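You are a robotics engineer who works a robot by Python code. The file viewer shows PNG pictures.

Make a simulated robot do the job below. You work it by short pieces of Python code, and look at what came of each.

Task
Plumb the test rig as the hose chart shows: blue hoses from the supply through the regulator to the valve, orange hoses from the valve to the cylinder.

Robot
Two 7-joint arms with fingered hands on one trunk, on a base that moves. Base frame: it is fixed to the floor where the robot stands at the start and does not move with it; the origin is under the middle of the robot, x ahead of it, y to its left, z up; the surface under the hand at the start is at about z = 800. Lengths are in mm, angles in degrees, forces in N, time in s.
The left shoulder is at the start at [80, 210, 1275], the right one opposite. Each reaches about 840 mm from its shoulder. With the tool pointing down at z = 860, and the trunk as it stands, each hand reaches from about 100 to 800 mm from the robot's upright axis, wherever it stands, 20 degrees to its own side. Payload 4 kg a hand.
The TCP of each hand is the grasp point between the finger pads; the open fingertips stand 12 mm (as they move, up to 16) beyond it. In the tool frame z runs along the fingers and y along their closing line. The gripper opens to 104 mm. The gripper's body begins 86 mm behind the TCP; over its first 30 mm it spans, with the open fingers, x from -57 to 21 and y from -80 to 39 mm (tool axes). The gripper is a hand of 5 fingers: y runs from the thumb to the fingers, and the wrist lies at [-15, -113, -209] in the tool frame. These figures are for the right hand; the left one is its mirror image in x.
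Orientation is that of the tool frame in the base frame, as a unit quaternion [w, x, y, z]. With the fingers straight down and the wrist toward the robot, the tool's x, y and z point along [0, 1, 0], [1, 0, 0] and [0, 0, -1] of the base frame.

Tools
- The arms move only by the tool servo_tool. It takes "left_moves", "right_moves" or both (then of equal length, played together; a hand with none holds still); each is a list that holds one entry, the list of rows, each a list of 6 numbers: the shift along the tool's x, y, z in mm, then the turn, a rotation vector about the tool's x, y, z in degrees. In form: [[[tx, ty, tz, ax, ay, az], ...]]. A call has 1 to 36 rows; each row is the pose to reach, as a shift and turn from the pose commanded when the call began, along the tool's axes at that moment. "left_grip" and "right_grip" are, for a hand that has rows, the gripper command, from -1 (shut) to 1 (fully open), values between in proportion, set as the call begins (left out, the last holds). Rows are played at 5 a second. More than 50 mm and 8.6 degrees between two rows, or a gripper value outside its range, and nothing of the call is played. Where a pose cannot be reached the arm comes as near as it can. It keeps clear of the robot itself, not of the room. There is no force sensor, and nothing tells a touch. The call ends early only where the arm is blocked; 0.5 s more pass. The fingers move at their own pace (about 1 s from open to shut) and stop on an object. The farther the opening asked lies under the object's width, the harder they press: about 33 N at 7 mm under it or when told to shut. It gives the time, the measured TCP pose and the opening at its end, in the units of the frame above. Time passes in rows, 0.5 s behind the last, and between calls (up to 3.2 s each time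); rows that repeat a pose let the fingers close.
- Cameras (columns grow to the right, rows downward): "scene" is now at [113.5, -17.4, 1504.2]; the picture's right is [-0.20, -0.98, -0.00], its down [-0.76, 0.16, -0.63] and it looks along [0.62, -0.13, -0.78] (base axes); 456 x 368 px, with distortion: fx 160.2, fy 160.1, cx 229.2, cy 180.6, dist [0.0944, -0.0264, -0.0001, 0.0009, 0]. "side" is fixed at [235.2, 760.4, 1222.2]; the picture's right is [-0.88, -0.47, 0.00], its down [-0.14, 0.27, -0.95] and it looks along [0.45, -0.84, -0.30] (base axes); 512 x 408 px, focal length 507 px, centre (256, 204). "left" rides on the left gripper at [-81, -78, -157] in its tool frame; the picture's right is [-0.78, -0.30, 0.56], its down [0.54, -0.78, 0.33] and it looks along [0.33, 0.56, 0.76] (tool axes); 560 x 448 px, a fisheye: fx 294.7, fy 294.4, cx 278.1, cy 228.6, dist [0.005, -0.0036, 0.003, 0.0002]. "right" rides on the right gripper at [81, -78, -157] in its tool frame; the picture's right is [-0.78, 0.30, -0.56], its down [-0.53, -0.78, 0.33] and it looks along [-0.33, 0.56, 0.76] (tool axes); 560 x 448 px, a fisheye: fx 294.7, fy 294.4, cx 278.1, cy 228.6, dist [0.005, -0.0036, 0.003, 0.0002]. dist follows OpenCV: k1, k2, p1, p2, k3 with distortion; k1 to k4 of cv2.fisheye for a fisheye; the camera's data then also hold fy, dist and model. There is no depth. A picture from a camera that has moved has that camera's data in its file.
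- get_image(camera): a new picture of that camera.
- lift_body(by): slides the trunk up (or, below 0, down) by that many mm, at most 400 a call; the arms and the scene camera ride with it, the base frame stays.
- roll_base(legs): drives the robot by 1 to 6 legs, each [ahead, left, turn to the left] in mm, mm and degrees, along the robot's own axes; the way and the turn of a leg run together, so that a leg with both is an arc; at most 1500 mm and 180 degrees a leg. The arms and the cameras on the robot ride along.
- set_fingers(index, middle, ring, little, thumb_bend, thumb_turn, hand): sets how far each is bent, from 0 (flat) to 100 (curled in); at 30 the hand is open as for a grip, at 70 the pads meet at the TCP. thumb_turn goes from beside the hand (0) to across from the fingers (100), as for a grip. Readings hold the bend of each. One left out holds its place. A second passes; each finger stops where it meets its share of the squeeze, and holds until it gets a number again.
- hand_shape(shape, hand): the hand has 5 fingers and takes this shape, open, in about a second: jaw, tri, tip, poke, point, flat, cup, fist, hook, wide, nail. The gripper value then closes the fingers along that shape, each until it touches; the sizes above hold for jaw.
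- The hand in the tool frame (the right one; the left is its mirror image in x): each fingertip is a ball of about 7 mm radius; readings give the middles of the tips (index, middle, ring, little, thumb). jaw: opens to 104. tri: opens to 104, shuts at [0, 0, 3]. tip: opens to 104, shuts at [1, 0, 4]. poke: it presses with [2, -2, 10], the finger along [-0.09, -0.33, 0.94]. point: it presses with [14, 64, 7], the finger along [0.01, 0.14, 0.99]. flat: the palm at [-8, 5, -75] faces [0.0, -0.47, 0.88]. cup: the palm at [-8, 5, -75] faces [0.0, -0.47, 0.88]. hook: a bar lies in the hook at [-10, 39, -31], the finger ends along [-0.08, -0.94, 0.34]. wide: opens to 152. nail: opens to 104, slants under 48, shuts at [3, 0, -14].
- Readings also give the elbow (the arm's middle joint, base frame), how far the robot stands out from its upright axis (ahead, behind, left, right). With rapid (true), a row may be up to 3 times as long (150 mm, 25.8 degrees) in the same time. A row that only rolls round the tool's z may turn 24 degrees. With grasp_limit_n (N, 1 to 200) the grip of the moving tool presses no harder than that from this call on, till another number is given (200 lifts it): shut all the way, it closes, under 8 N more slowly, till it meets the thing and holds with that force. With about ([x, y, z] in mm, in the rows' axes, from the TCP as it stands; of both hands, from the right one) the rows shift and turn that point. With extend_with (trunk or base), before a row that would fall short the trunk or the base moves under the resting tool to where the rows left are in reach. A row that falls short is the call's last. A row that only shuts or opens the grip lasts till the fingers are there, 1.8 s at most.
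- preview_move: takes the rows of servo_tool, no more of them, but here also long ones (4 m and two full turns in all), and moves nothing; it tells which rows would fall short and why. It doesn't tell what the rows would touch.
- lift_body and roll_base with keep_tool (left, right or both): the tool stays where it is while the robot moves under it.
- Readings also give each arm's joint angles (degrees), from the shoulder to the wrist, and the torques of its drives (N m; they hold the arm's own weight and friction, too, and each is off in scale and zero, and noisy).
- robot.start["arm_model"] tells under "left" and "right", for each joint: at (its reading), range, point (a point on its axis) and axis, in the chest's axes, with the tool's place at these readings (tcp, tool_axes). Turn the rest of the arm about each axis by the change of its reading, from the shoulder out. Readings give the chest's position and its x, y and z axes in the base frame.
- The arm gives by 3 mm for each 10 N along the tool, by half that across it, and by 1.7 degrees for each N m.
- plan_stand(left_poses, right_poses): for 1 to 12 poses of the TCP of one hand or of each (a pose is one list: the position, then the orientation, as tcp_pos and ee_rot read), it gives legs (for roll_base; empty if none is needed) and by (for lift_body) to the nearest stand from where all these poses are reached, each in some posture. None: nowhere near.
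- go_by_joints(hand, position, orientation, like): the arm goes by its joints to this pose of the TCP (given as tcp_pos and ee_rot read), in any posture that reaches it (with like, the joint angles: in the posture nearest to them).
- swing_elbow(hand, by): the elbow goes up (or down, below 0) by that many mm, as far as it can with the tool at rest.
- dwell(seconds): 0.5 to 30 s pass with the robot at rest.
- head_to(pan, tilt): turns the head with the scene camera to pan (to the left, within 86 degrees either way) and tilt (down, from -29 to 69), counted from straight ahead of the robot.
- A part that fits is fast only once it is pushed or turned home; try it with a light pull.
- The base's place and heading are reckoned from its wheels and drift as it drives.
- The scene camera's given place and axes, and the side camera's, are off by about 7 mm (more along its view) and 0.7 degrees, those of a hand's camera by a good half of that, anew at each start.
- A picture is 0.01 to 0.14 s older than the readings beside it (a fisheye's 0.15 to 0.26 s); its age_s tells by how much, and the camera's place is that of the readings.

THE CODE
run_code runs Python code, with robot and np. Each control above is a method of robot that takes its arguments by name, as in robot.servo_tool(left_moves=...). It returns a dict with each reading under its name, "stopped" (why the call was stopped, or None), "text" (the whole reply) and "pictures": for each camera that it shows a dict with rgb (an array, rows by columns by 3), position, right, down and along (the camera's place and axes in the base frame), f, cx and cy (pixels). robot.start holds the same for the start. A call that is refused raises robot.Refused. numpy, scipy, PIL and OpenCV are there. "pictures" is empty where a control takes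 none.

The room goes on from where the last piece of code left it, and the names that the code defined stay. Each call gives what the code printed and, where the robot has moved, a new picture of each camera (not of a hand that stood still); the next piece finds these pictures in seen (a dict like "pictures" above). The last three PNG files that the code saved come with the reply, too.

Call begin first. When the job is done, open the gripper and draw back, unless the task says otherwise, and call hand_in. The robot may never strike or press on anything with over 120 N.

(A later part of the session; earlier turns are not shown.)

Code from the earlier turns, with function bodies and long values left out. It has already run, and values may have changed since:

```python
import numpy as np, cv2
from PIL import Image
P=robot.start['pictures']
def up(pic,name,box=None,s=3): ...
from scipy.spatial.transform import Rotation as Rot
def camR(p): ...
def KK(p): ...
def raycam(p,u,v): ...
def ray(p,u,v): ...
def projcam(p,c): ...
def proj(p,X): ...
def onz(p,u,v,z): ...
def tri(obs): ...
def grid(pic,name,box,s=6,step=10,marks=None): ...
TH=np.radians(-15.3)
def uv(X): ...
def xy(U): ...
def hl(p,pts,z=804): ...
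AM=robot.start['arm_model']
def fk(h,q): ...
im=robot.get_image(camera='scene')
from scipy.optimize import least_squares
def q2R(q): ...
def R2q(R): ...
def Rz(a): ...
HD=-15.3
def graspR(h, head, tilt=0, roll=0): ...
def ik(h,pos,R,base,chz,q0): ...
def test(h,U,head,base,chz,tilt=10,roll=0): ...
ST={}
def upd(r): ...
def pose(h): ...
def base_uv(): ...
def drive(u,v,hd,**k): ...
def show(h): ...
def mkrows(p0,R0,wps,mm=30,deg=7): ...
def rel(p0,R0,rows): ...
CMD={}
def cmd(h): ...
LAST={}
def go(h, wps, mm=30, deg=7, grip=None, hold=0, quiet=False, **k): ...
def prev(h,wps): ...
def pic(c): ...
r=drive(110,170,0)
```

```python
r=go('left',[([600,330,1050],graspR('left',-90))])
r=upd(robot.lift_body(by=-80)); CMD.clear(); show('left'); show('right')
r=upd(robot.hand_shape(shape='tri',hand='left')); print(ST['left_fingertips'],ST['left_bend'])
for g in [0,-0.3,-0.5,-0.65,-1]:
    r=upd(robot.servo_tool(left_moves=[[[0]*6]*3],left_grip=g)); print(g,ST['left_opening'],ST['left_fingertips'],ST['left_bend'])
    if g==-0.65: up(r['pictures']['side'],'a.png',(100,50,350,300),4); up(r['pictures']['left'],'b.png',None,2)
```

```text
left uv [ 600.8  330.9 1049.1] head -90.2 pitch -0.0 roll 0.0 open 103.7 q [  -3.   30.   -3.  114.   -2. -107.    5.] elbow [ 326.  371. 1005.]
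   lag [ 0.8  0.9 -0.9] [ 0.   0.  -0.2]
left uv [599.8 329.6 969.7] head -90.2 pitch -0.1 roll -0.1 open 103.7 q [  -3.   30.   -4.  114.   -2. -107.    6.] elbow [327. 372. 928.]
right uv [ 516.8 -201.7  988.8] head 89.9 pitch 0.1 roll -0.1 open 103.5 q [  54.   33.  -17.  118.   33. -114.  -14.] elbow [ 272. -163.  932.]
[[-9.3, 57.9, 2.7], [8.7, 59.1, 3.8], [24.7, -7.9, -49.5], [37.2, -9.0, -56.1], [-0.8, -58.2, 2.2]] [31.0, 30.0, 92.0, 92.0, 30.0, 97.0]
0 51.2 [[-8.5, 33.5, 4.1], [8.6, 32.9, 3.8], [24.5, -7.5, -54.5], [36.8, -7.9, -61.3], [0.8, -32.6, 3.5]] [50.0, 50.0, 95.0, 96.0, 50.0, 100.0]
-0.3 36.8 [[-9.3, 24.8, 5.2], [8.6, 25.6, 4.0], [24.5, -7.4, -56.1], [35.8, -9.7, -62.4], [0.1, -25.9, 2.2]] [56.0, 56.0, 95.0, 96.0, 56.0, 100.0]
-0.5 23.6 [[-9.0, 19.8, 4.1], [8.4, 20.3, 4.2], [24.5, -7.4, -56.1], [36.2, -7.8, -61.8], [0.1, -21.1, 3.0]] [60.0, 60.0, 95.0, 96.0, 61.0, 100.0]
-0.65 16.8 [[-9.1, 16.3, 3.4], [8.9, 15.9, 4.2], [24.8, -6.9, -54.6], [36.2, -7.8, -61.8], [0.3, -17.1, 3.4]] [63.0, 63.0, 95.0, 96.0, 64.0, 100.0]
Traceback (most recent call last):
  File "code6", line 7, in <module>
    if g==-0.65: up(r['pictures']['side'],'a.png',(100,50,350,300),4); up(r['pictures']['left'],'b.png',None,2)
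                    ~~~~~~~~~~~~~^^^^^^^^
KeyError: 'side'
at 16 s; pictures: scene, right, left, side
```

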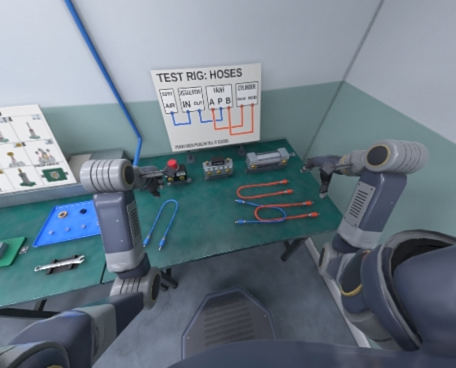

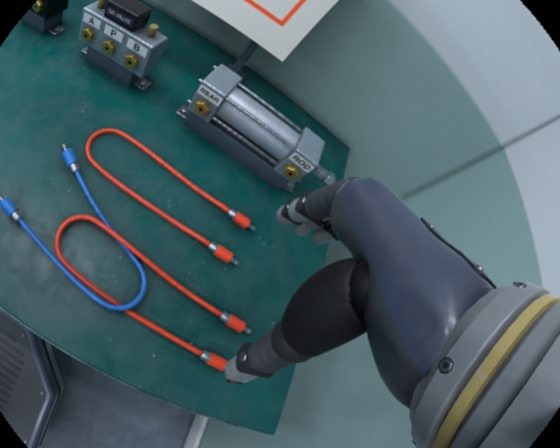

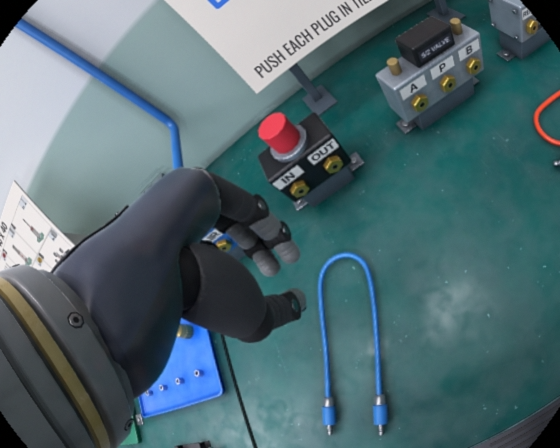

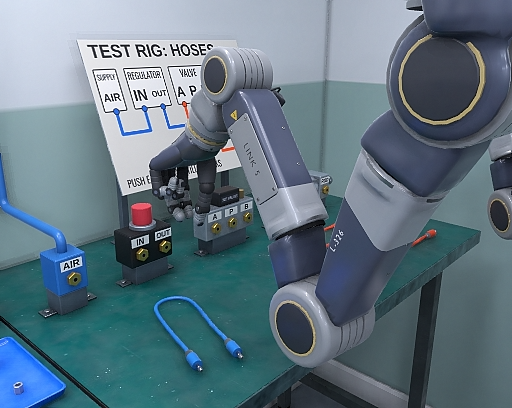

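```python
r=upd(robot.lift_body(by=50)); CMD.clear()
VL=[]
def snap(h):
    robot.dwell(seconds=0.5); p=pic(h); return p
for U,hd,t,ro in [([600,330,980],-90,0,0),([620,400,930],-50,0,0),([650,400,920],-10,15,0),([660,330,900],0,20,10),([600,280,930],-40,30,0),([620,260,960],-90,10,-15),([560,380,900],-120,0,0),([540,380,900],-160,10,0)]:
    r=go('left',[(U,graspR('left',hd,t,ro))],mm=40,deg=8)
    p=snap('left'); p['tcp']=pose('left'); VL.append(p)
def mont(ps,name,n=3,s=1):
    ims=[p['rgb'] if isinstance(p,dict) else p for p in ps]
    while len(ims)%n: ims.append(np.zeros_like(ims[0]))
    im=Image.fromarray(np.vstack([np.hstack(ims[i:i+n]) for i in range(0,len(ims),n)]))
    if s!=1: im=im.resize((int(im.width*s),int(im.height*s)),Image.BICUBIC)
    im.save(name)
mont(VL,'a.png')
```

```text
left uv [597.9 328.6 980.3] head -89.8 pitch 0.0 roll 0.3 open 16.9 q [ -4.  23.  -4. 113.  -3. -99.   6.] elbow [291. 374. 962.]
   lag [-2.1 -1.4  0.3] [-0.1 -0.2  0.2]
left uv [618.3 400.1 930. ] head -49.4 pitch 0.5 roll -0.1 open 16.9 q [ -6.  22.  -2. 102. -26. -96.  39.] elbow [283. 368. 959.]
   lag [-1.7  0.1  0. ] [-0.5 -0.1  0.6]
left uv [649.9 399.9 920.8] head -9.9 pitch 15.1 roll -0.0 open 16.9 q [ -13.   27.    2.   90.  -39. -100.   84.] elbow [308. 350. 969.]
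   lag [-0.1 -0.1  0.8] [-0.1 -0.   0.1]
left uv [659.7 330.  901.2] head -3.2 pitch 19.8 roll 9.8 open 17.2 q [ -25.   32.   -4.   72.  -50. -105.  110.] elbow [320. 322. 976.]
   lag [-0.3 -0.   1.2] [-0.2 -0.   0.4]
left uv [599.  279.1 931.9] head -40.0 pitch 30.2 roll 0.1 open 17.2 q [-20.   6.  -4. 112. -28. -81.  80.] elbow [204. 376. 941.]
   lag [-1.  -0.9  1.9] [-0.1 -0.2  0.1]
left uv [622.1 259.4 960.4] head -87.3 pitch 9.6 roll -14.8 open 17.2 q [  -9.   34.   -2.   94.    5. -105.   18.] elbow [342. 354. 985.]
   lag [ 2.1 -0.6  0.4] [ 0.  -0.2  0.1]
left uv [557.7 378.2 900.9] head -119.7 pitch -0.1 roll 0.1 open 17.2 q [ 11.   9.   4. 110.  24. -91. -38.] elbow [221. 381. 946.]
   lag [-2.3 -1.8  0.9] [-0.1 -0.1  0.3]
left uv [539.2 379.  901.3] head -159.9 pitch 10.0 roll -0.1 open 17.2 q [  21.   25.   -2.   89.   43. -116.  -67.] elbow [293. 418. 967.]
   lag [-0.8 -1.   1.3] [ 0.1 -0.   0.1]
at 33 s; pictures: scene, right, left, side, a.png
```

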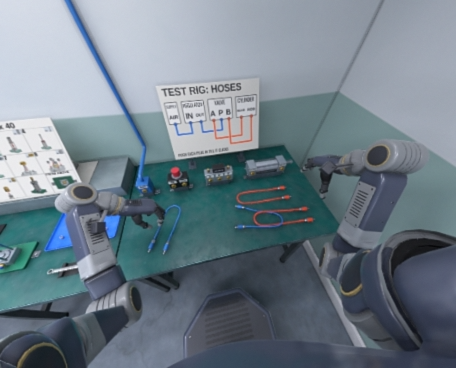

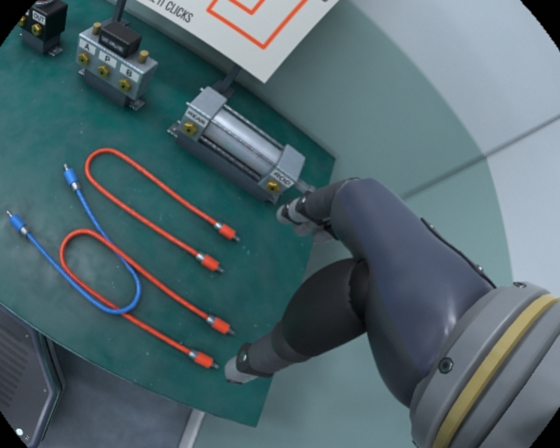

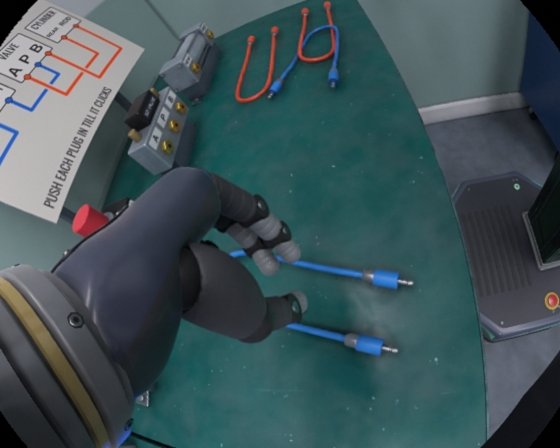

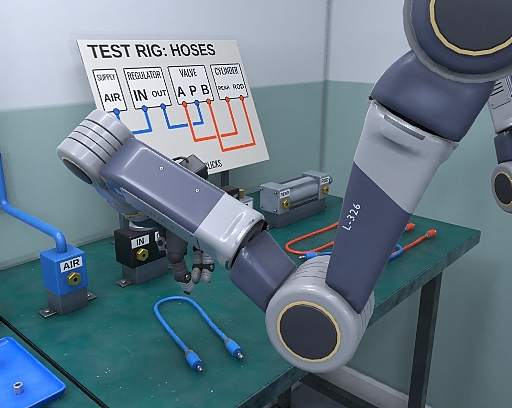

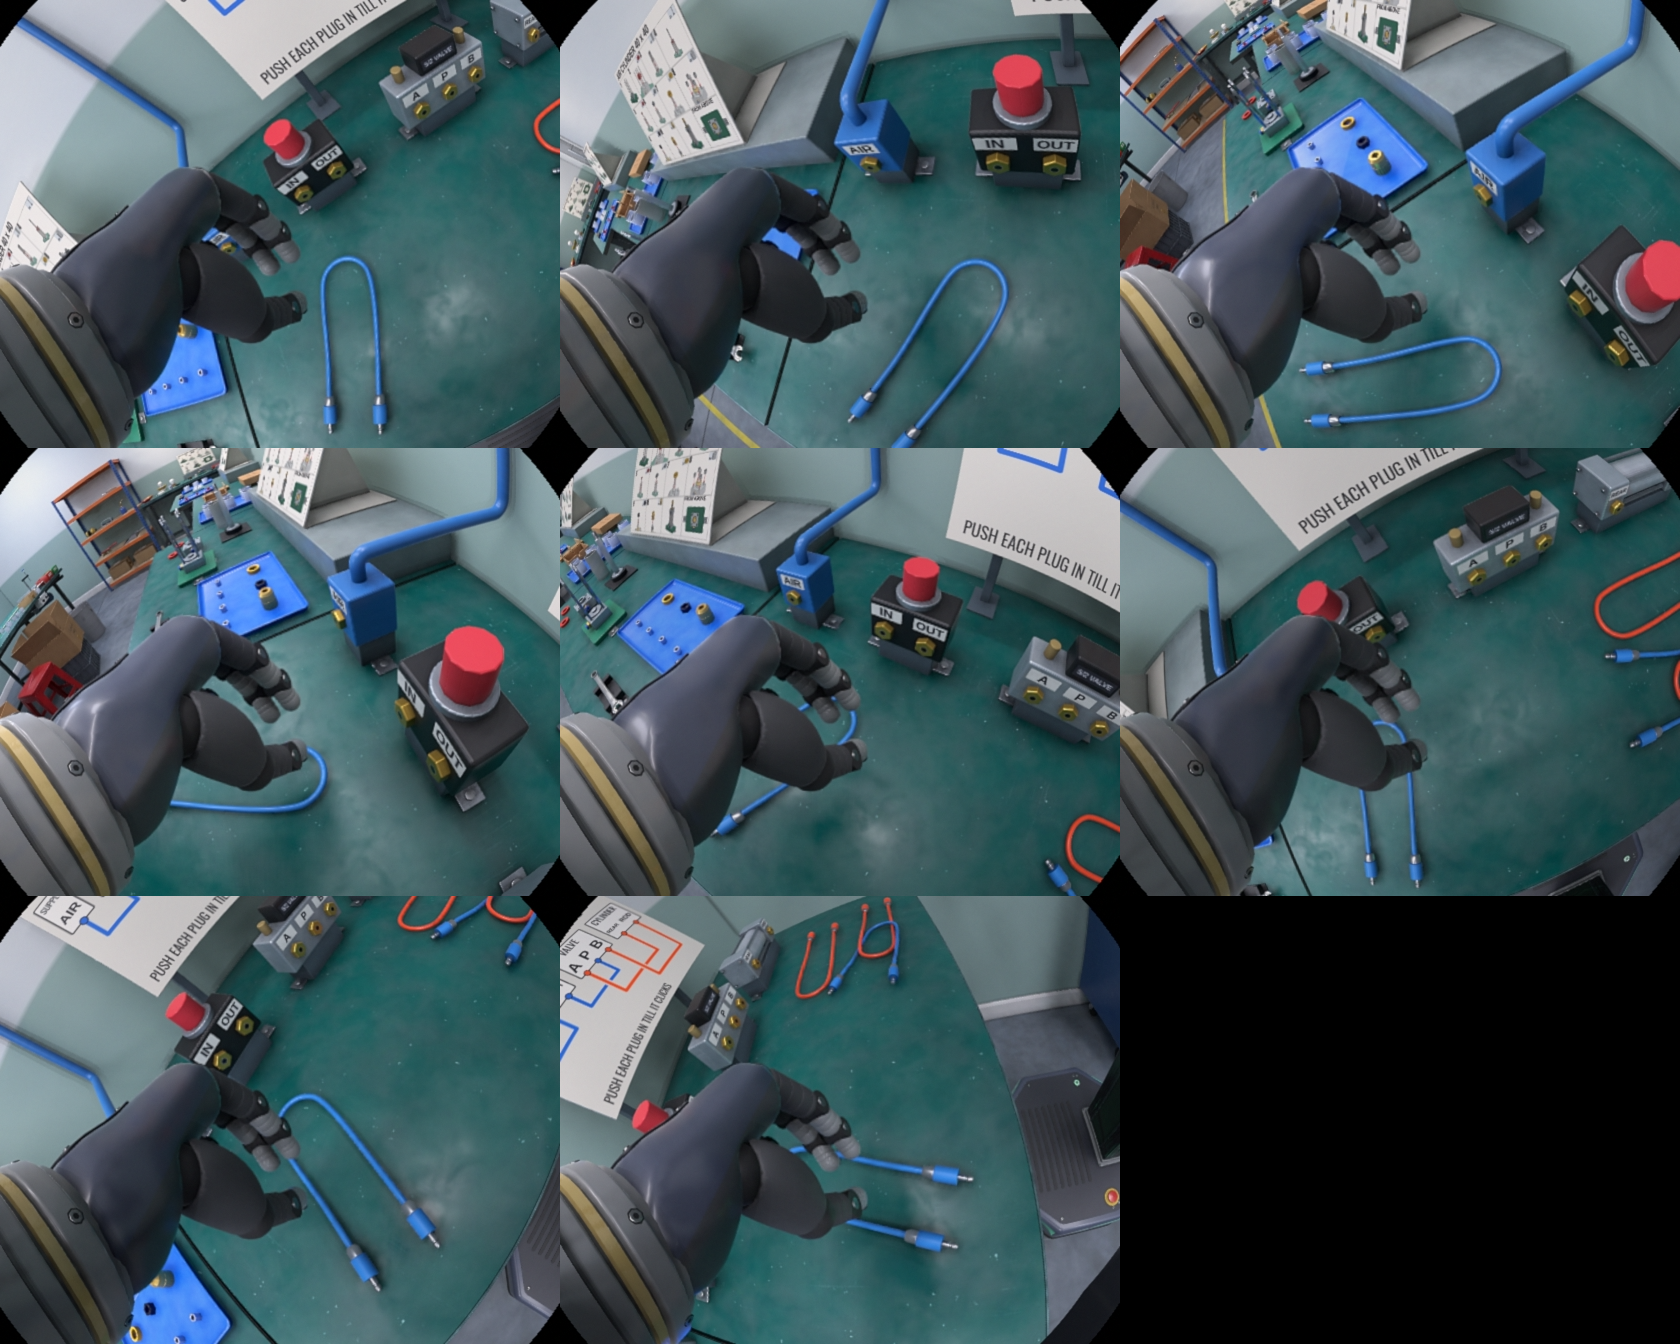

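```python
def handmask(h):
    m=np.full((448,560),255,np.uint8)
    poly=np.array([(0,255),(50,255),(170,160),(220,160),(275,200),(312,255),(315,320),(260,352),(185,335),(140,410),(130,448),(0,448)])
    if h=='right': poly[:,0]=559-poly[:,0]
    cv2.fillPoly(m,[poly],0)
    yy,xx=np.mgrid[:448,:560]; m[np.hypot(xx-278,yy-228)>295]=0
    return m
def rays_v(p,pts):
    x=(pts[:,0]-p['cx'])/p['f']; y=(pts[:,1]-p['cy'])/p['fy']; td=np.hypot(x,y); t=td.copy(); k=p['dist']
    for i in range(10): t=td/(1+k[0]*t**2+k[1]*t**4+k[2]*t**6+k[3]*t**8)
    s=np.sin(t)/np.maximum(td,1e-9); return np.stack([x*s,y*s,np.cos(t)],1)
def feats(p,h):
    g=cv2.cvtColor(p['rgb'],cv2.COLOR_RGB2GRAY); g=cv2.resize(g,None,fx=2,fy=2,interpolation=cv2.INTER_CUBIC)
    m=cv2.resize(handmask(h),None,fx=2,fy=2,interpolation=cv2.INTER_NEAREST)
    k,d=cv2.SIFT_create(contrastThreshold=0.02).detectAndCompute(g,m)
    pts=(np.array([a.pt for a in k])-0.25+0.5)/2-0.5
    d=np.sqrt(d/(d.sum(1,keepdims=True)+1e-9))
    return pts,d
def matches(V,h):
    F=[feats(p,h) for p in V]; M=[]
    for i in range(len(V)):
        for j in range(i+1,len(V)):
            a=rays_v(V[i],F[i][0]); b=rays_v(V[j],F[j][0]); A=a@camR(V[i]).T; B=b@camR(V[j]).T
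            t=V[j]['position']-V[i]['position']
            if np.linalg.norm(t)<20: continue
            n=np.cross(t,A); n/=np.linalg.norm(n,axis=1,keepdims=True)
            ep=np.abs(n@B.T); D=np.sqrt(np.maximum(2-2*F[i][1]@F[j][1].T,0)); D[ep>0.04]=9
            o=np.argsort(D,1)[:,:2]; ii=np.arange(len(A)); ok=(D[ii,o[:,0]]<0.7*D[ii,o[:,1]])&(D[ii,o[:,0]]<0.42)&(D.argmin(0)[o[:,0]]==ii)
            if ok.sum()>3: M.append((i,j,a[ok],b[o[ok,0]]))
    return M
def corr(p,x):
    R=camR(p); return p['position']+R@x[:3], R@Rot.from_rotvec(np.radians(x[3:6])).as_matrix()
def calib(V,h,sp=0.4,sr=0.1):
    M=matches(V,h); print(sum(len(m[2]) for m in M),'matches',len(M))
    n=len(V)
    def res(x,raw=False):
        C=[corr(p,x[:6]+x[6+6*i:12+6*i]) for i,p in enumerate(V)]; out=[]
        for i,j,a,b in M:
            A=a@C[i][1].T; B=b@C[j][1].T; t=C[j][0]-C[i][0]
            e=np.cross(A,B)@t/np.sqrt((np.cross(t,A)**2).sum(1)+(np.cross(t,B)**2).sum(1))*295
            out.append(e)
        e=np.concatenate(out)
        if raw: return e
        e=e/0.4; e=np.sign(e)*np.sqrt(np.log1p(e**2))*1.4
        return np.r_[e,x[:3]/4,x[3:6]/0.5,(x[6:].reshape(n,6)/[sp,sp,sp,sr,sr,sr]).ravel()]
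    s=least_squares(res,np.zeros(6+6*n),method='lm',diff_step=None)
    print('median err before %.2f after %.2f'%(np.median(abs(res(np.zeros(6+6*n),True))),np.median(abs(res(s.x,True)))))
    with np.printoptions(precision=2): 
        print(s.x[:6],'sd',np.sqrt(np.diag(np.linalg.inv(s.jac.T@s.jac)))[:6]); print(s.x[6:].reshape(n,6))
    return s.x[:6],s.x[6:].reshape(n,6)
CL,dL=calib(VL,'left')
for p in VL:
    t,R=p['tcp']; print(R.T@(p['position']-t), (R.T@camR(p))[:,2]*100)
```

```text
2899 matches 27
median err before 0.56 after 0.14
[-1.    4.64  2.89  0.28  0.01  0.1 ] sd [0.38 0.39 0.84 0.06 0.07 0.1 ]
[[-0.29  0.42 -0.11 -0.02  0.05 -0.05]
 [ 0.46 -0.35  0.27 -0.04  0.   -0.01]
 [-0.48  0.03 -0.46 -0.01  0.06 -0.09]
 [ 0.16 -0.27  0.25 -0.   -0.02  0.08]
 [ 0.    0.33  0.28  0.03 -0.12 -0.01]
 [ 0.47 -0.14 -0.14  0.03 -0.02  0.05]
 [-0.31 -0.19 -0.41 -0.03  0.08 -0.02]
 [-0.02  0.21  0.35  0.05 -0.03  0.05]]
[ -82.6  -76.1 -158. ] [33.7 55.6 76. ]
[ -82.2  -78.7 -158.8] [33.4 55.8 76. ]
[ -80.3  -77.5 -156.6] [33.5 55.4 76.2]
[ -81.7  -79.7 -158.4] [33.4 55.5 76.2]
[ -81.4  -76.9 -156.6] [33.4 55.5 76.2]
[ -80.5  -79.1 -157.8] [33.5 55.6 76.1]
[ -81.   -77.6 -157. ] [33.4 55.5 76.1]
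[ -80.8  -77.3 -158.1] [33.5 55.5 76.1]
at 33 s; pictures: none, as the robot has not moved
```

```python
CAL={'left':CL}
def fix(p,h,d=0):
    q=dict(p); o,R=corr(p,CAL[h]+d); q['position']=o; q['right'],q['down'],q['along']=R.T; return q
FL=[fix(p,'left',dL[i]) for i,p in enumerate(VL)]
from PIL import ImageDraw
def tiles(items,name,w=20,s=8,n=5):
    # items: (pic, centre px, [marks])
    T=[]
    for p,c,ms in items:
        x0=int(round(c[0]))-w; y0=int(round(c[1]))-w
        im=Image.fromarray(p['rgb']).crop((x0,y0,x0+2*w,y0+2*w)).resize((2*w*s,2*w*s),Image.BICUBIC); d=ImageDraw.Draw(im)
        st=5 if w<=25 else 10
        for x in range((x0//st+1)*st,x0+2*w,st): X=(x-x0+.5)*s; d.line([X,0,X,6],fill=(255,255,0)); d.text((X-8,7),str(x),fill=(255,255,0))
        for y in range((y0//st+1)*st,y0+2*w,st): Y=(y-y0+.5)*s; d.line([0,Y,6,Y],fill=(255,255,0)); d.text((8,Y-5),str(y),fill=(255,255,0))
        for m in ms:
            if np.ndim(m)==2: d.line([((a-x0+.5)*s,(b-y0+.5)*s) for a,b in m],fill=(255,0,255))
            else:
                X=(m[0]-x0+.5)*s; Y=(m[1]-y0+.5)*s; d.line([X-4,Y,X+4,Y],fill=(255,0,255)); d.line([X,Y-4,X,Y+4],fill=(255,0,255))
        T.append(np.array(im))
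    mont(T,name,min(n,len(T)))
PORT={'AIR':[748,456,859],'IN':[751,323,859],'OUT':[751,272.6,859],'A':[746,145,860],'P':[748,99,860],'B':[747,53,860],'REAR':[750,-76,860],'ROD':[747,-232.5,861]}
it=[]
for n_,idx in [('AIR',[1,2,3,4]),('IN',[0,1,2,3,4,6]),('OUT',[0,1,2,3,4,6]),('A',[0,4,5,7])]:
    for i in idx:
        c=proj(FL[i],xy(PORT[n_])); it.append((FL[i],c,[c])); print(n_,i,c)
tiles(it,'a.png')
```

```text
AIR 1 [309.9 162. ]
AIR 2 [363.7 192. ]
AIR 3 [340.1 169. ]
AIR 4 [233.8 147.8]
IN 0 [302.7 190.5]
IN 1 [439.1 158.4]
IN 2 [463.5 301.1]
IN 3 [409.7 263.1]
IN 4 [326.3 180.1]
IN 6 [220.6 162.5]
OUT 0 [335.8 167.2]
OUT 1 [495.  160.7]
OUT 2 [500.5 350.5]
OUT 3 [442.9 317. ]
OUT 4 [367.3 196.7]
OUT 6 [243.  128.2]
A 0 [422.3 110.8]
A 4 [472.6 247.9]
A 5 [357.2 129.2]
A 7 [167.9 146. ]
at 33 s; pictures: a.png
```

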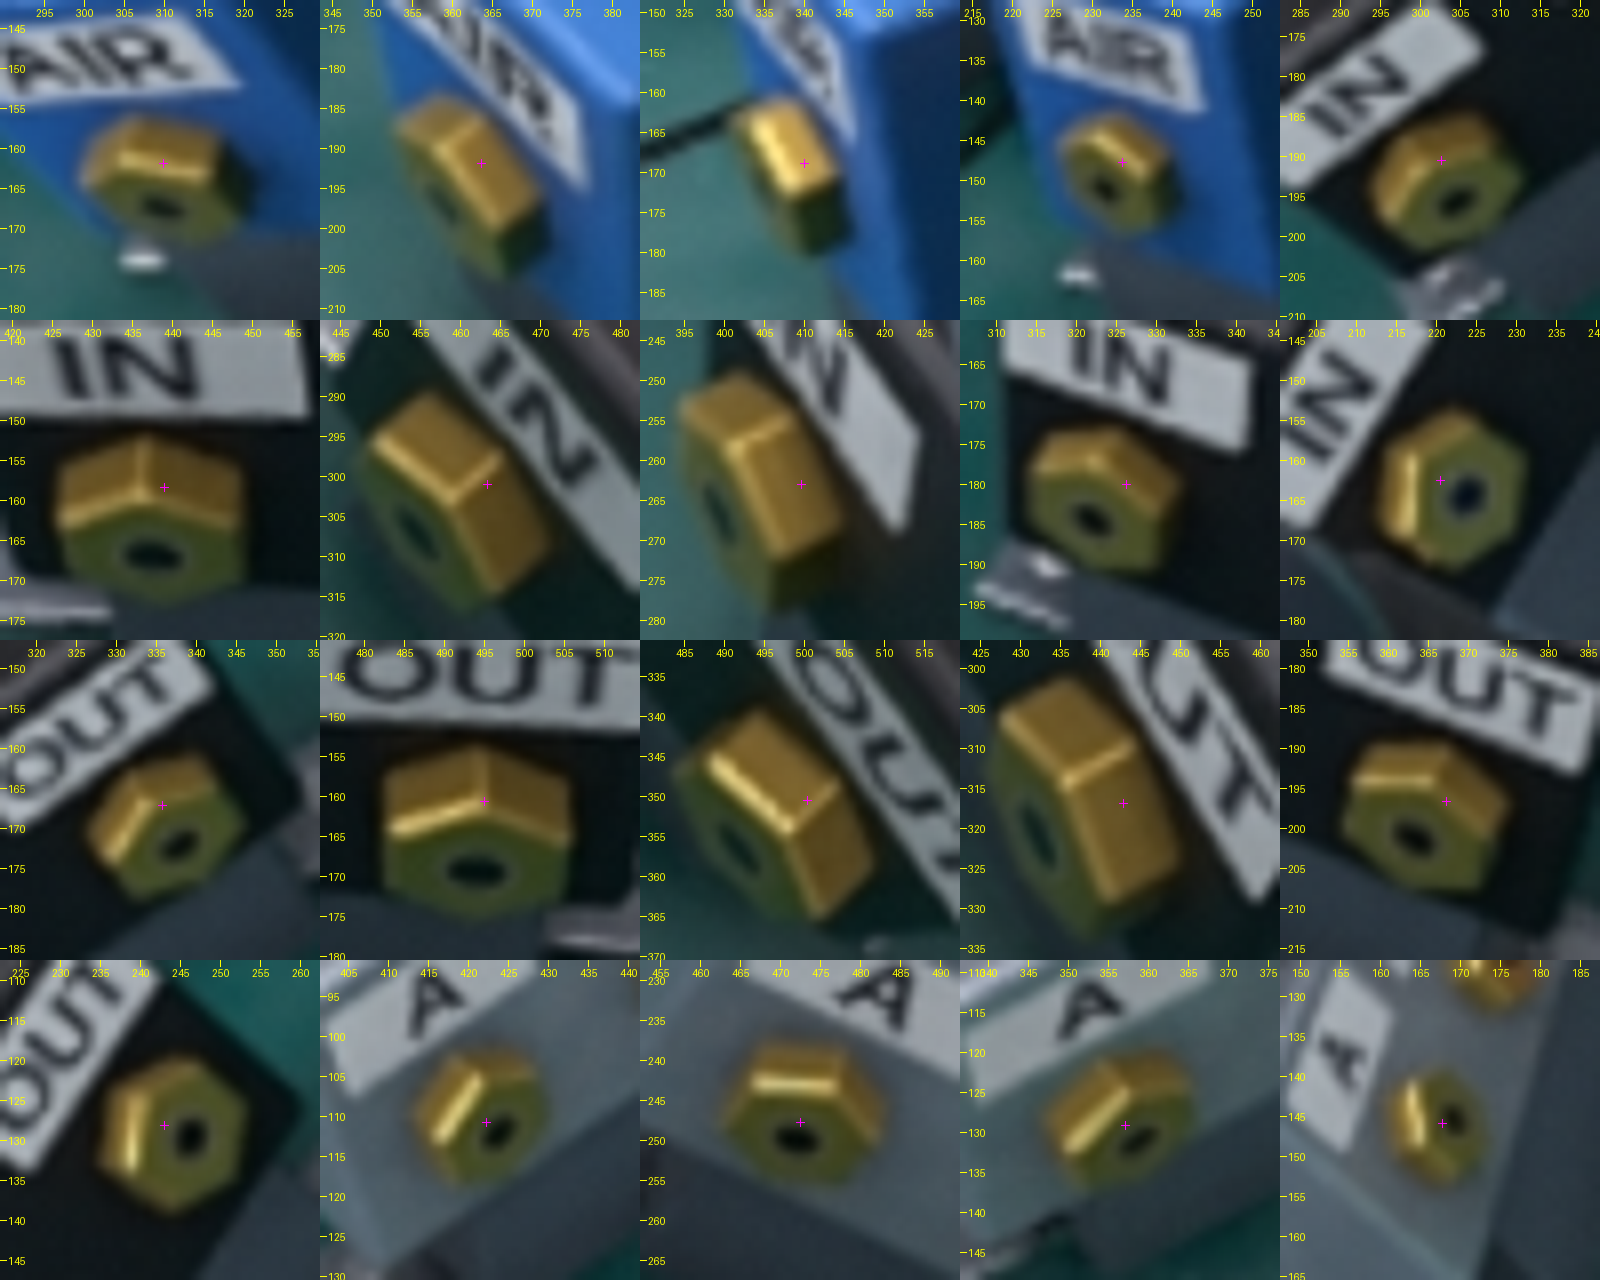

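```python
def t2p(items,X,Y,w=20,s=8,n=5):
    n=min(n,len(items)); S=2*w*s; k=int(Y//S)*n+int(X//S); p,c,_=items[k]
    return p,int(round(c[0]))-w+(X%S)/s-.5,int(round(c[1]))-w+(Y%S)/s-.5
for n_,L in {'AIR':[(163,207),(443,205),(1104,189)],'IN':[(1457,201),(152,556),(418,536),(719,518),(1092,521),(1467,495)],'OUT':[(178,845),(476,872),(739,851),(1039,834),(1412,839),(190,1137)],'A':[(499,1131),(796,1139),(1139,1139),(1452,1119)]}.items():
    X,e=tri([t2p(it,*a) for a in L]); PORT[n_]=uv(X); print(n_,uv(X),e)
it=[]
for U in ([478,424,808],[458,366,808]):
    for i in [0,2,5,6,7]:
        c=proj(FL[i],xy(np.array(U)+[18,3,0])); it.append((FL[i],c,[]))
tiles(it,'a.png',w=40,s=5,n=4)
```

```text
AIR [740.7 453.8 859.8] [0.2, 0.1, 0.1]
IN [741.9 323.6 859.5] [0.2, 0.2, 0.0, 0.2, 0.3, 0.2]
OUT [742.4 273.8 859.6] [0.1, 0.2, 0.1, 0.4, 0.4, 0.2]
A [743.4 144.8 859.9] [0.2, 0.3, 0.3, 0.3]
at 33 s; pictures: a.png
```

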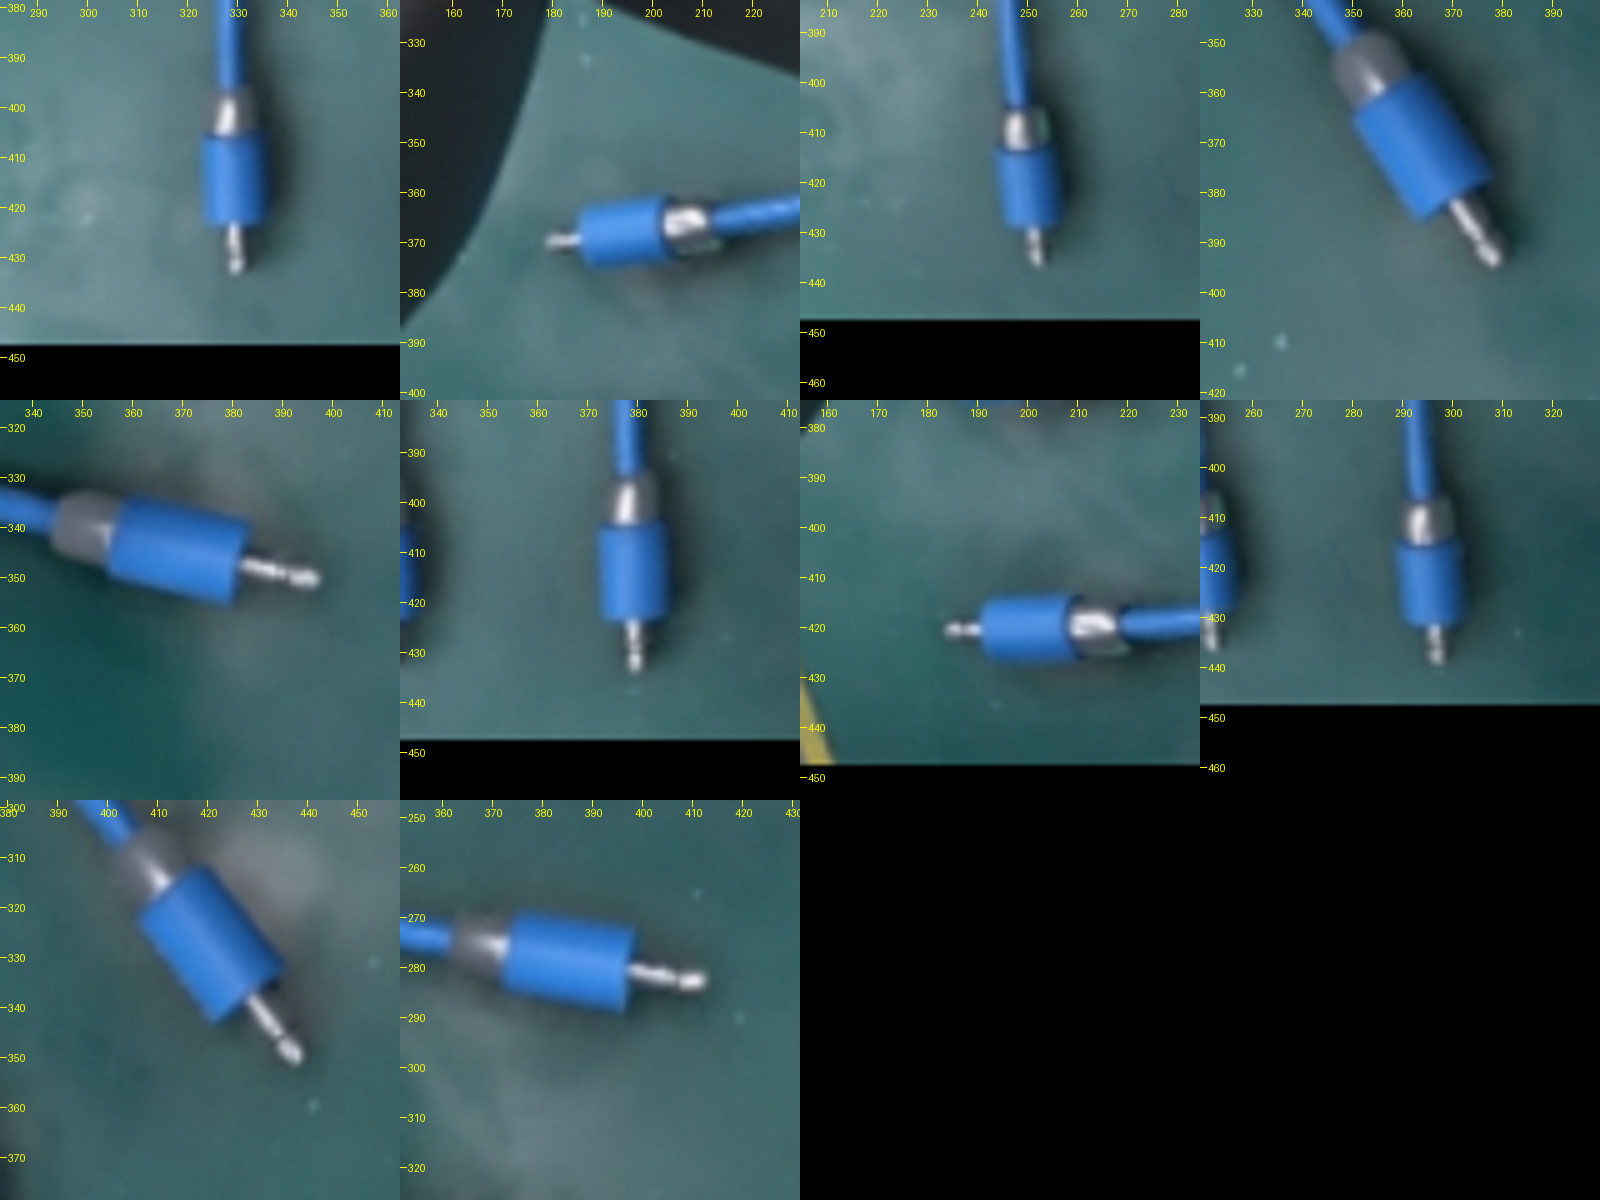

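```python
T=lambda L:(lambda a:(uv(a[0]),a[1]))(tri([t2p(it,*a,w=40,s=5,n=4) for a in L]))
print('a tip',T([(236,275),(543,241),(1037,267),(1498,267),(321,580)]))
print('a front',T([(235,222),(583,238),(1033,224),(1455,198),(242,563)]))
print('a rear',T([(233,138),(668,230),(1028,150),(1387,98),(116,537)]))
print('a ferr',T([(231,92),(712,221),(1020,107),(1350,42),(56,520)]))
print('b tip',T([(636,674),(943,630),(1438,667),(303,1067),(708,982)]))
print('b front',T([(635,618),(984,629),(1434,622),(249,993),(630,970)]))
print('b rear',T([(632,528),(1074,627),(1429,543),(173,892),(510,951)]))
print('b ferr',T([(629,476),(1120,625),(1423,498),(122,840),(452,940)]))
def plugdraw(p,C,d,R=9,L=26):
    d=np.array(d,float); d/=np.linalg.norm(d); a=np.cross(d,[0,0,1]); a/=np.linalg.norm(a); b=np.cross(d,a); out=[]
    for s_,r_ in [(L/2,R),(-L/2,R),(L/2+16,3),(-L/2-12,6.5)]:
        out.append(np.array([proj(p,C+d*s_+r_*(np.cos(t)*a+np.sin(t)*b)) for t in np.linspace(0,2*np.pi,25)]))
    return out
```

```text
a tip (array([475.7, 425.5, 807.8]), [0.3, 0.5, 0.5, 0.2, 0.1])
a front (array([488.6, 420.4, 809.5]), [0.6, 0.8, 0.7, 0.6, 0.7])
a rear (array([509.2, 413.6, 808.3]), [0.3, 0.0, 1.5, 0.3, 1.6])
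a ferr (array([520.4, 410. , 808.4]), [0.7, 0.5, 0.8, 0.6, 0.8])
b tip (array([456.4, 368.6, 807.5]), [0.3, 0.3, 0.4, 0.2, 0.3])
b front (array([469.8, 363.9, 809.8]), [0.7, 1.0, 0.8, 0.7, 0.7])
b rear (array([490.4, 356.9, 808.4]), [0.7, 0.6, 1.0, 0.4, 1.2])
b ferr (array([501.8, 353.4, 808.7]), [0.7, 0.4, 0.8, 1.1, 0.3])
at 33 s; pictures: none, as the robot has not moved
```

```python
r=upd(robot.hand_shape(shape='tri',hand='right'))
VR=[]
for U,hd,t,ro in [([560,-180,960],90,0,0),([620,-200,930],50,10,0),([640,-160,920],10,20,0),([600,-60,920],40,30,0),([640,0,930],75,10,-15),([560,60,900],110,0,0),([540,100,900],150,10,0),([580,0,920],90,20,10)]:
    r=go('right',[(U,graspR('right',hd,t,ro))],mm=40,deg=8,grip=-0.65)
    p=snap('right'); VR.append(p)
mont(VR,'a.png')
CR,dR=calib(VR,'right'); CAL['right']=CR
FR=[fix(p,'right',dR[i]) for i,p in enumerate(VR)]
```

```text
right uv [ 560.  -179.4  960.9] head 89.8 pitch 0.0 roll 0.0 open 18.6 q [ 50.  22. -22. 112.  24. -96. -16.] elbow [ 246. -119.  959.]
   lag [-0.   0.6  0.9] [-0.   0.  -0.2]
right uv [ 618.8 -199.2  931.3] head 50.0 pitch 10.1 roll 0.3 open 17.9 q [ 38.  22. -20. 102.   1. -84.  26.] elbow [ 258. -105.  959.]
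   lag [-1.2  0.8  1.3] [-0.2 -0.3 -0. ]
right uv [ 638.9 -159.4  921.4] head 9.7 pitch 20.2 roll -0.1 open 17.9 q [ 21.  22. -22.  98. -26. -92.  81.] elbow [273. -80. 959.]
   lag [-1.1  0.6  1.4] [ 0.  -0.2 -0.3]
right uv [597.8 -60.2 921.1] head 40.1 pitch 29.8 roll -0.1 open 17.9 q [ 24.   1. -23. 116. -11. -72.  58.] elbow [174. -44. 944.]
   lag [-2.2 -0.2  1.1] [-0.   0.2  0.2]
right uv [638.9   0.4 929.4] head 72.7 pitch 9.7 roll -15.3 open 17.9 q [ 20.  34. -29.  92.  15. -98.  32.] elbow [ 333. -101.  985.]
   lag [-1.1  0.4 -0.6] [0.2 0.2 0.3]
right uv [558.   59.1 902.3] head 109.9 pitch 0.1 roll 0.2 open 17.9 q [ 26.   9. -40. 113.   9. -82.  -3.] elbow [215. -66. 946.]
   lag [-2.  -0.9  2.3] [ 0.1 -0.2 -0.1]
right uv [539.3 100.7 900.4] head 149.8 pitch 10.1 roll 0.0 open 17.9 q [ 29.  22. -40.  99.  47. -92. -34.] elbow [266. -99. 962.]
   lag [-0.7  0.7  0.4] [ 0.1  0.  -0.2]
right uv [577.5   0.1 922.1] head 93.8 pitch 19.6 roll 10.2 open 17.9 q [ 38.   0. -28. 115.  25. -70.  -4.] elbow [174. -40. 944.]
   lag [-2.5  0.1  2.1] [-0.1 -0.2  0.1]
1687 matches 22
median err before 0.91 after 0.15
[ 4.97 -1.35 -1.82  0.21 -0.32 -0.  ] sd [0.41 0.45 0.84 0.07 0.06 0.09]
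[[ 0.34 -0.06 -0.46  0.04 -0.01 -0.11]
 [-0.19  0.43  0.03  0.01 -0.12  0.01]
 [ 0.16  0.   -0.88 -0.12 -0.04  0.09]
 [ 0.12 -1.03  0.67  0.02  0.17 -0.03]
 [-0.01 -0.01  0.14  0.05  0.05 -0.06]
 [ 0.27 -0.26 -0.16  0.03 -0.04 -0.01]
 [-0.28  0.02  0.5   0.05 -0.05  0.04]
 [-0.35  0.9   0.13 -0.07  0.02  0.07]]
at 52 s; pictures: scene, right, side, a.png
```

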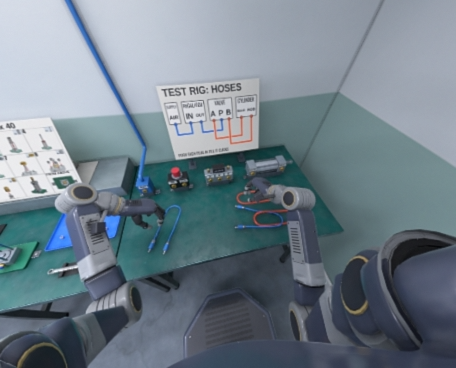

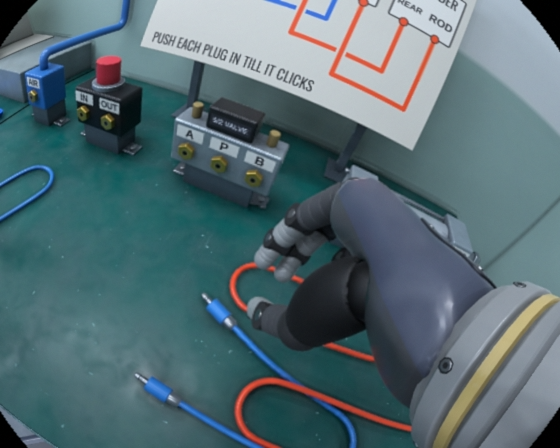

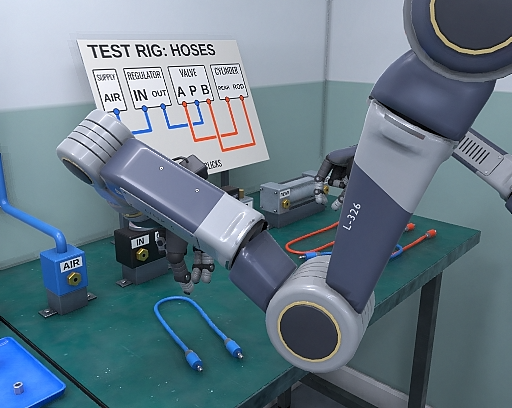

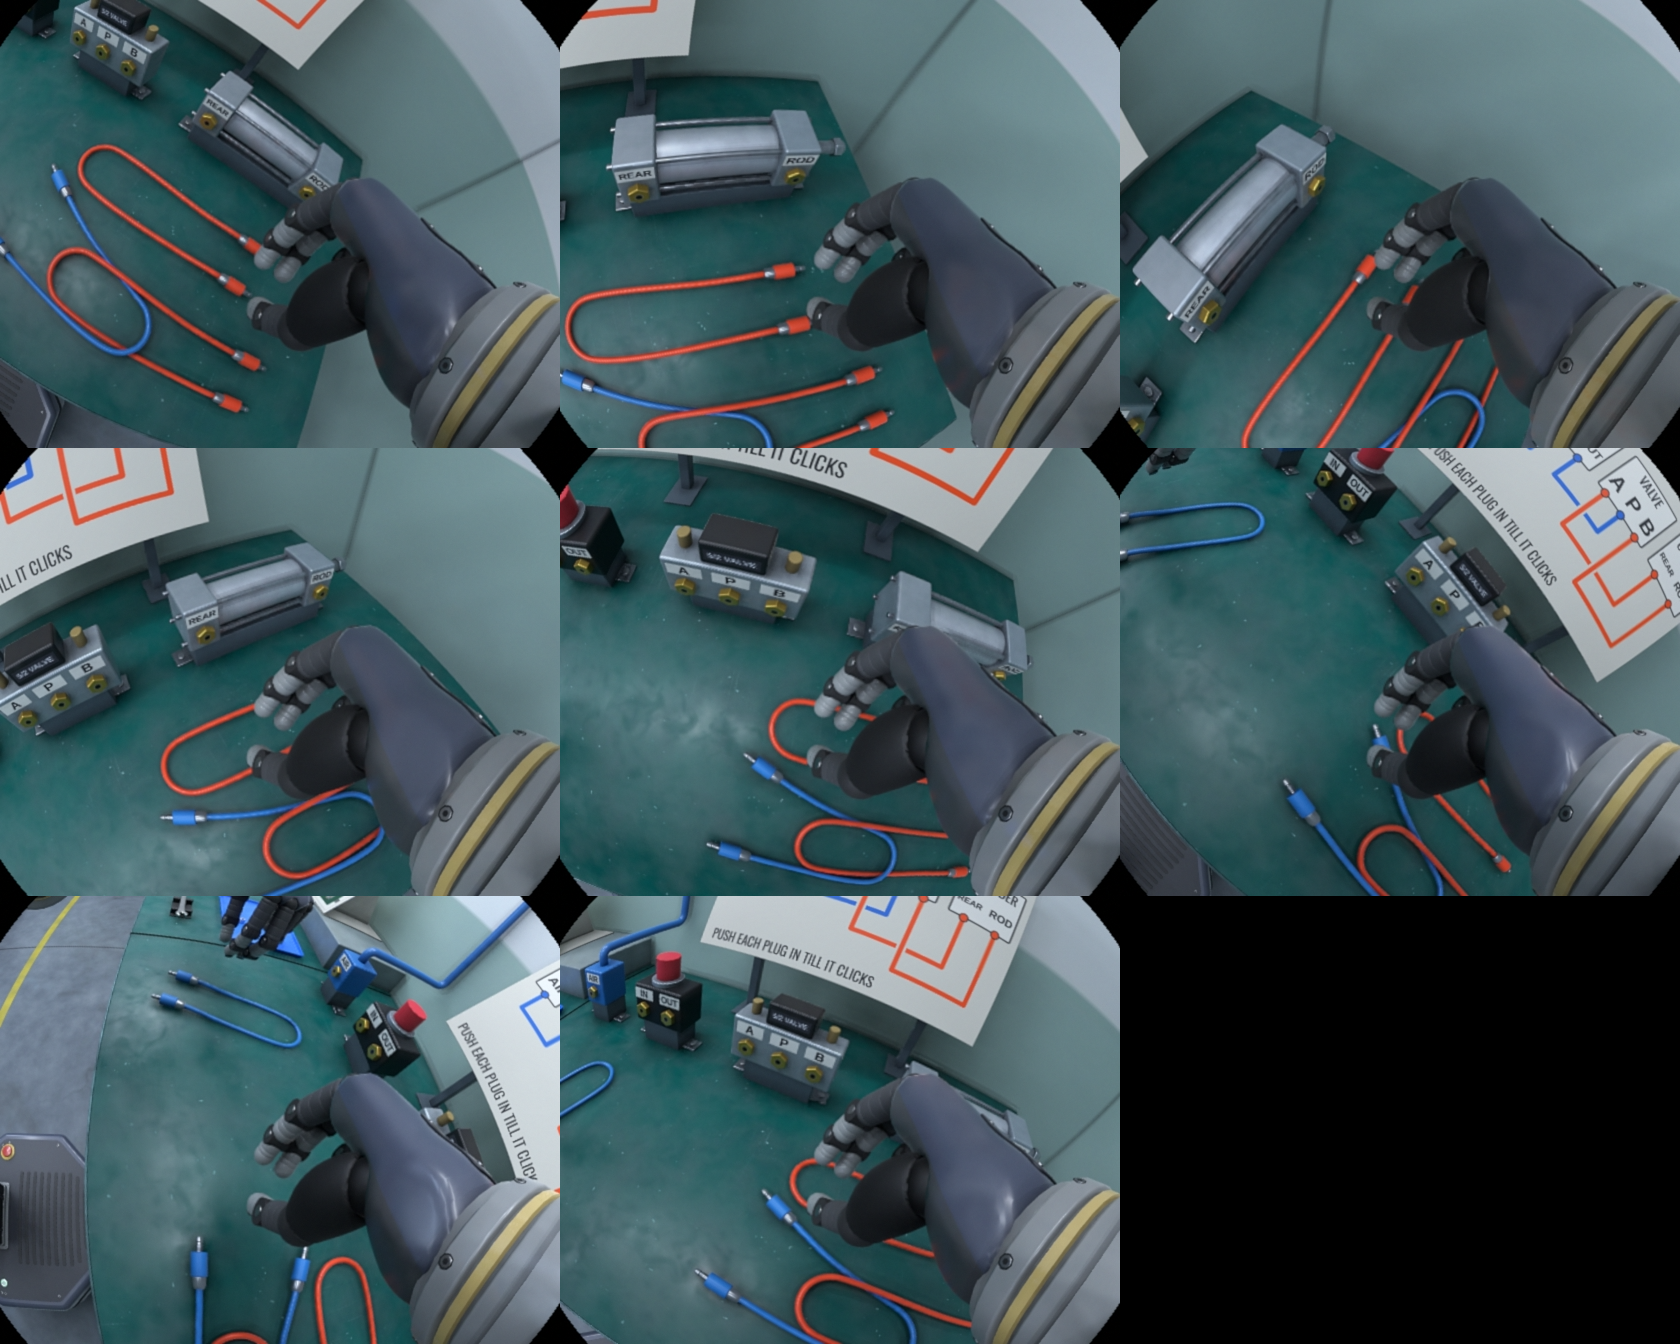

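```python
def hole(p,U,rad=5):
    c=proj(p,xy(U))
    if not(8<c[0]<p['rgb'].shape[1]-8 and 8<c[1]<p['rgb'].shape[0]-8): return None
    g=p['rgb'].astype(float); g=cv2.GaussianBlur(g[...,0]+g[...,1],(0,0),0.6)
    x0,y0=int(round(c[0])),int(round(c[1])); yy,xx=np.mgrid[y0-7:y0+8,x0-7:x0+8]; w=g[y0-7:y0+8,x0-7:x0+8]
    m=np.hypot(xx-c[0],yy-c[1])<=rad; k=np.argmin(np.where(m,w,1e9)); cx,cy=xx.ravel()[k],yy.ravel()[k]
    for _ in range(3):
        m=np.hypot(xx-cx,yy-cy)<=3.5; lo=w[m].min(); hi=np.percentile(w[m],80); ww=np.clip((lo+0.6*(hi-lo))-w,0,None)*m
        cx,cy=(ww*xx).sum()/ww.sum(),(ww*yy).sum()/ww.sum()
    return np.array([cx,cy])
PORT['P']=np.array([743.8,99,860]);PORT['B']=np.array([744.2,53,860]);PORT['REAR']=np.array([745.3,-76,860]);PORT['ROD']=np.array([746.7,-232,860])
it=[];PR={}
for n_,idx in [('IN',[5,6,7]),('OUT',[5,6,7]),('A',[0,3,4,5,7]),('P',[0,3,4,5,7]),('B',[0,3,4,7]),('REAR',[0,1,2,3]),('ROD',[0,1,2,3])]:
    ob=[]
    for i in idx:
        c=hole(FR[i],PORT[n_],4); it.append((FR[i],c,[c])); ob.append((FR[i],*c))
    X,e=tri(ob); PR[n_]=uv(X); print(n_,uv(X),e,'left cam',PORT[n_])
tiles(it,'a.png',w=14,s=7,n=7)
```

```text
IN [739.7 324.7 861.5] [0.2, 0.4, 0.2] left cam [741.9 323.6 859.5]
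OUT [739.8 274.6 861.8] [0.2, 0.3, 0.2] left cam [742.4 273.8 859.6]
A [741.2 146.1 861.5] [0.2, 0.1, 0.1, 0.0, 0.1] left cam [743.4 144.8 859.9]
P [741.8 100.2 861.4] [0.2, 0.1, 0.1, 0.1, 0.2] left cam [743.8  99.  860. ]
B [742.1  54.3 861.6] [0.2, 0.1, 0.1, 0.1] left cam [744.2  53.  860. ]
REAR [743.5 -74.2 861.8] [0.1, 0.1, 0.1, 0.1] left cam [745.3 -76.  860. ]
ROD [ 744.3 -232.8  862.5] [0.2, 0.3, 0.3, 0.1] left cam [ 746.7 -232.   860. ]
at 52 s; pictures: a.png
```

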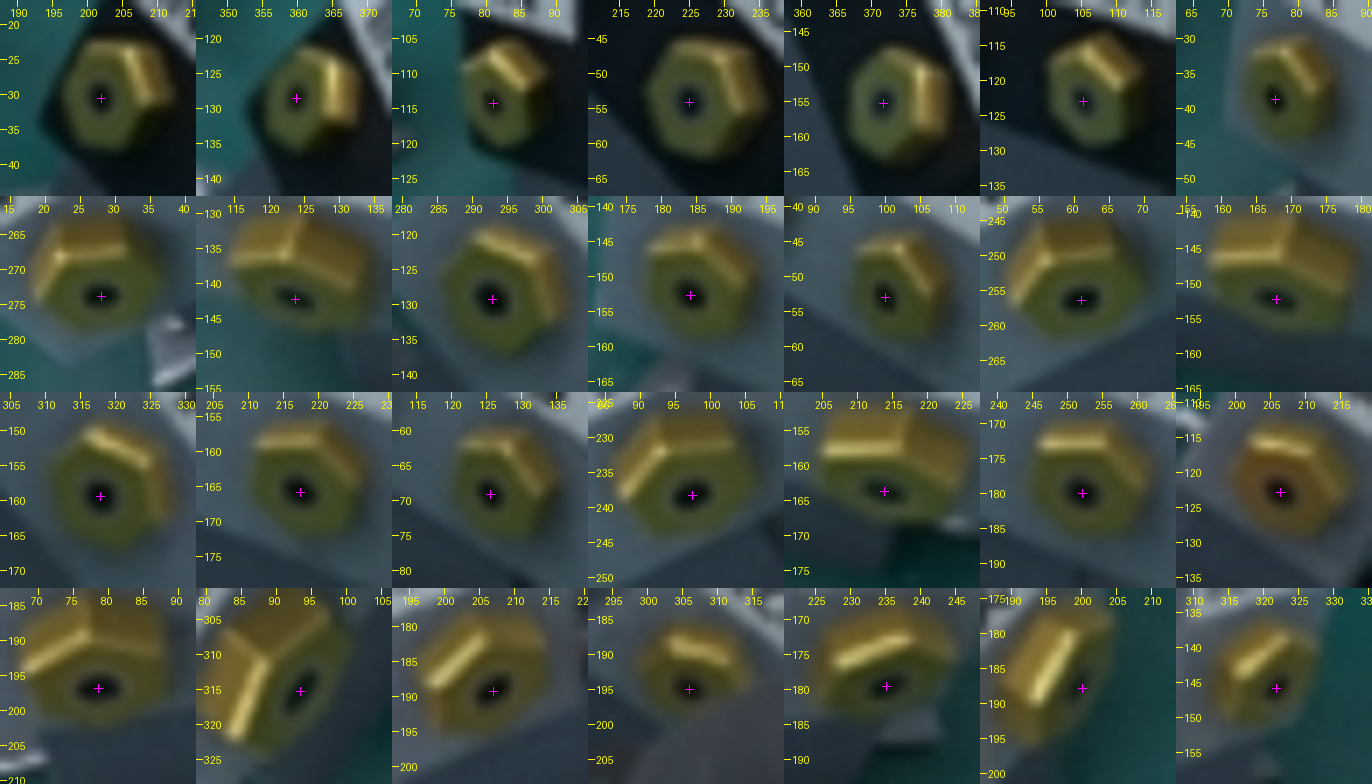

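```python
def dirv(hd): return np.array([np.cos(np.radians(hd)),np.sin(np.radians(hd)),0])
Cb=np.array([480.1,360.4,808.3]); hb=161.5-360
G=Cb-3.5*dirv(hb)
prev('left',[([G[0],G[1],870],graspR('left',hb)),([G[0],G[1],812],graspR('left',hb))])
r=go('left',[([G[0],G[1],860],graspR('left',hb))],grip=-0.3)
p=fix(snap('left'),'left')
def ov(p,U,hd,pitch=0): 
    d=xy(dirv(hd)*np.cos(np.radians(pitch))+[0,0,np.sin(np.radians(pitch))]); return plugdraw2(p,xy(U),d)
def plugdraw2(p,C,d):
    d=np.array(d,float); d/=np.linalg.norm(d); a=np.cross(d,[0,0,1]); a/=np.linalg.norm(a); b=np.cross(d,a); out=[]
    for s_,r_ in [(11,8),(-11,8),(25,2.5),(-23,6)]:
        out.append(np.array([proj(p,C+d*s_+r_*(np.cos(t)*a+np.sin(t)*b)) for t in np.linspace(0,2*np.pi,25)]))
    return out
tiles([(p,proj(p,xy(Cb)),ov(p,Cb,hb))],'a.png',w=60,s=7)
```

```text
every row is in reach
left fingertips at the last pose, as now bent (base frame): [[544.0, 209.0, 808.0], [559.0, 199.0, 808.0], [585.0, 210.0, 867.0], [595.0, 205.0, 875.0], [570.0, 232.0, 809.0]]
left uv [482.8 358.3 860.8] head 161.5 pitch -0.3 roll 0.3 open 34.7 q [  48.   22.  -44.   92.   55. -115.  -95.] elbow [250. 463. 963.]
   lag [-0.7 -1.   0.8] [-0.4 -0.1 -0. ]
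at 54 s; pictures: scene, left, side, a.png
```

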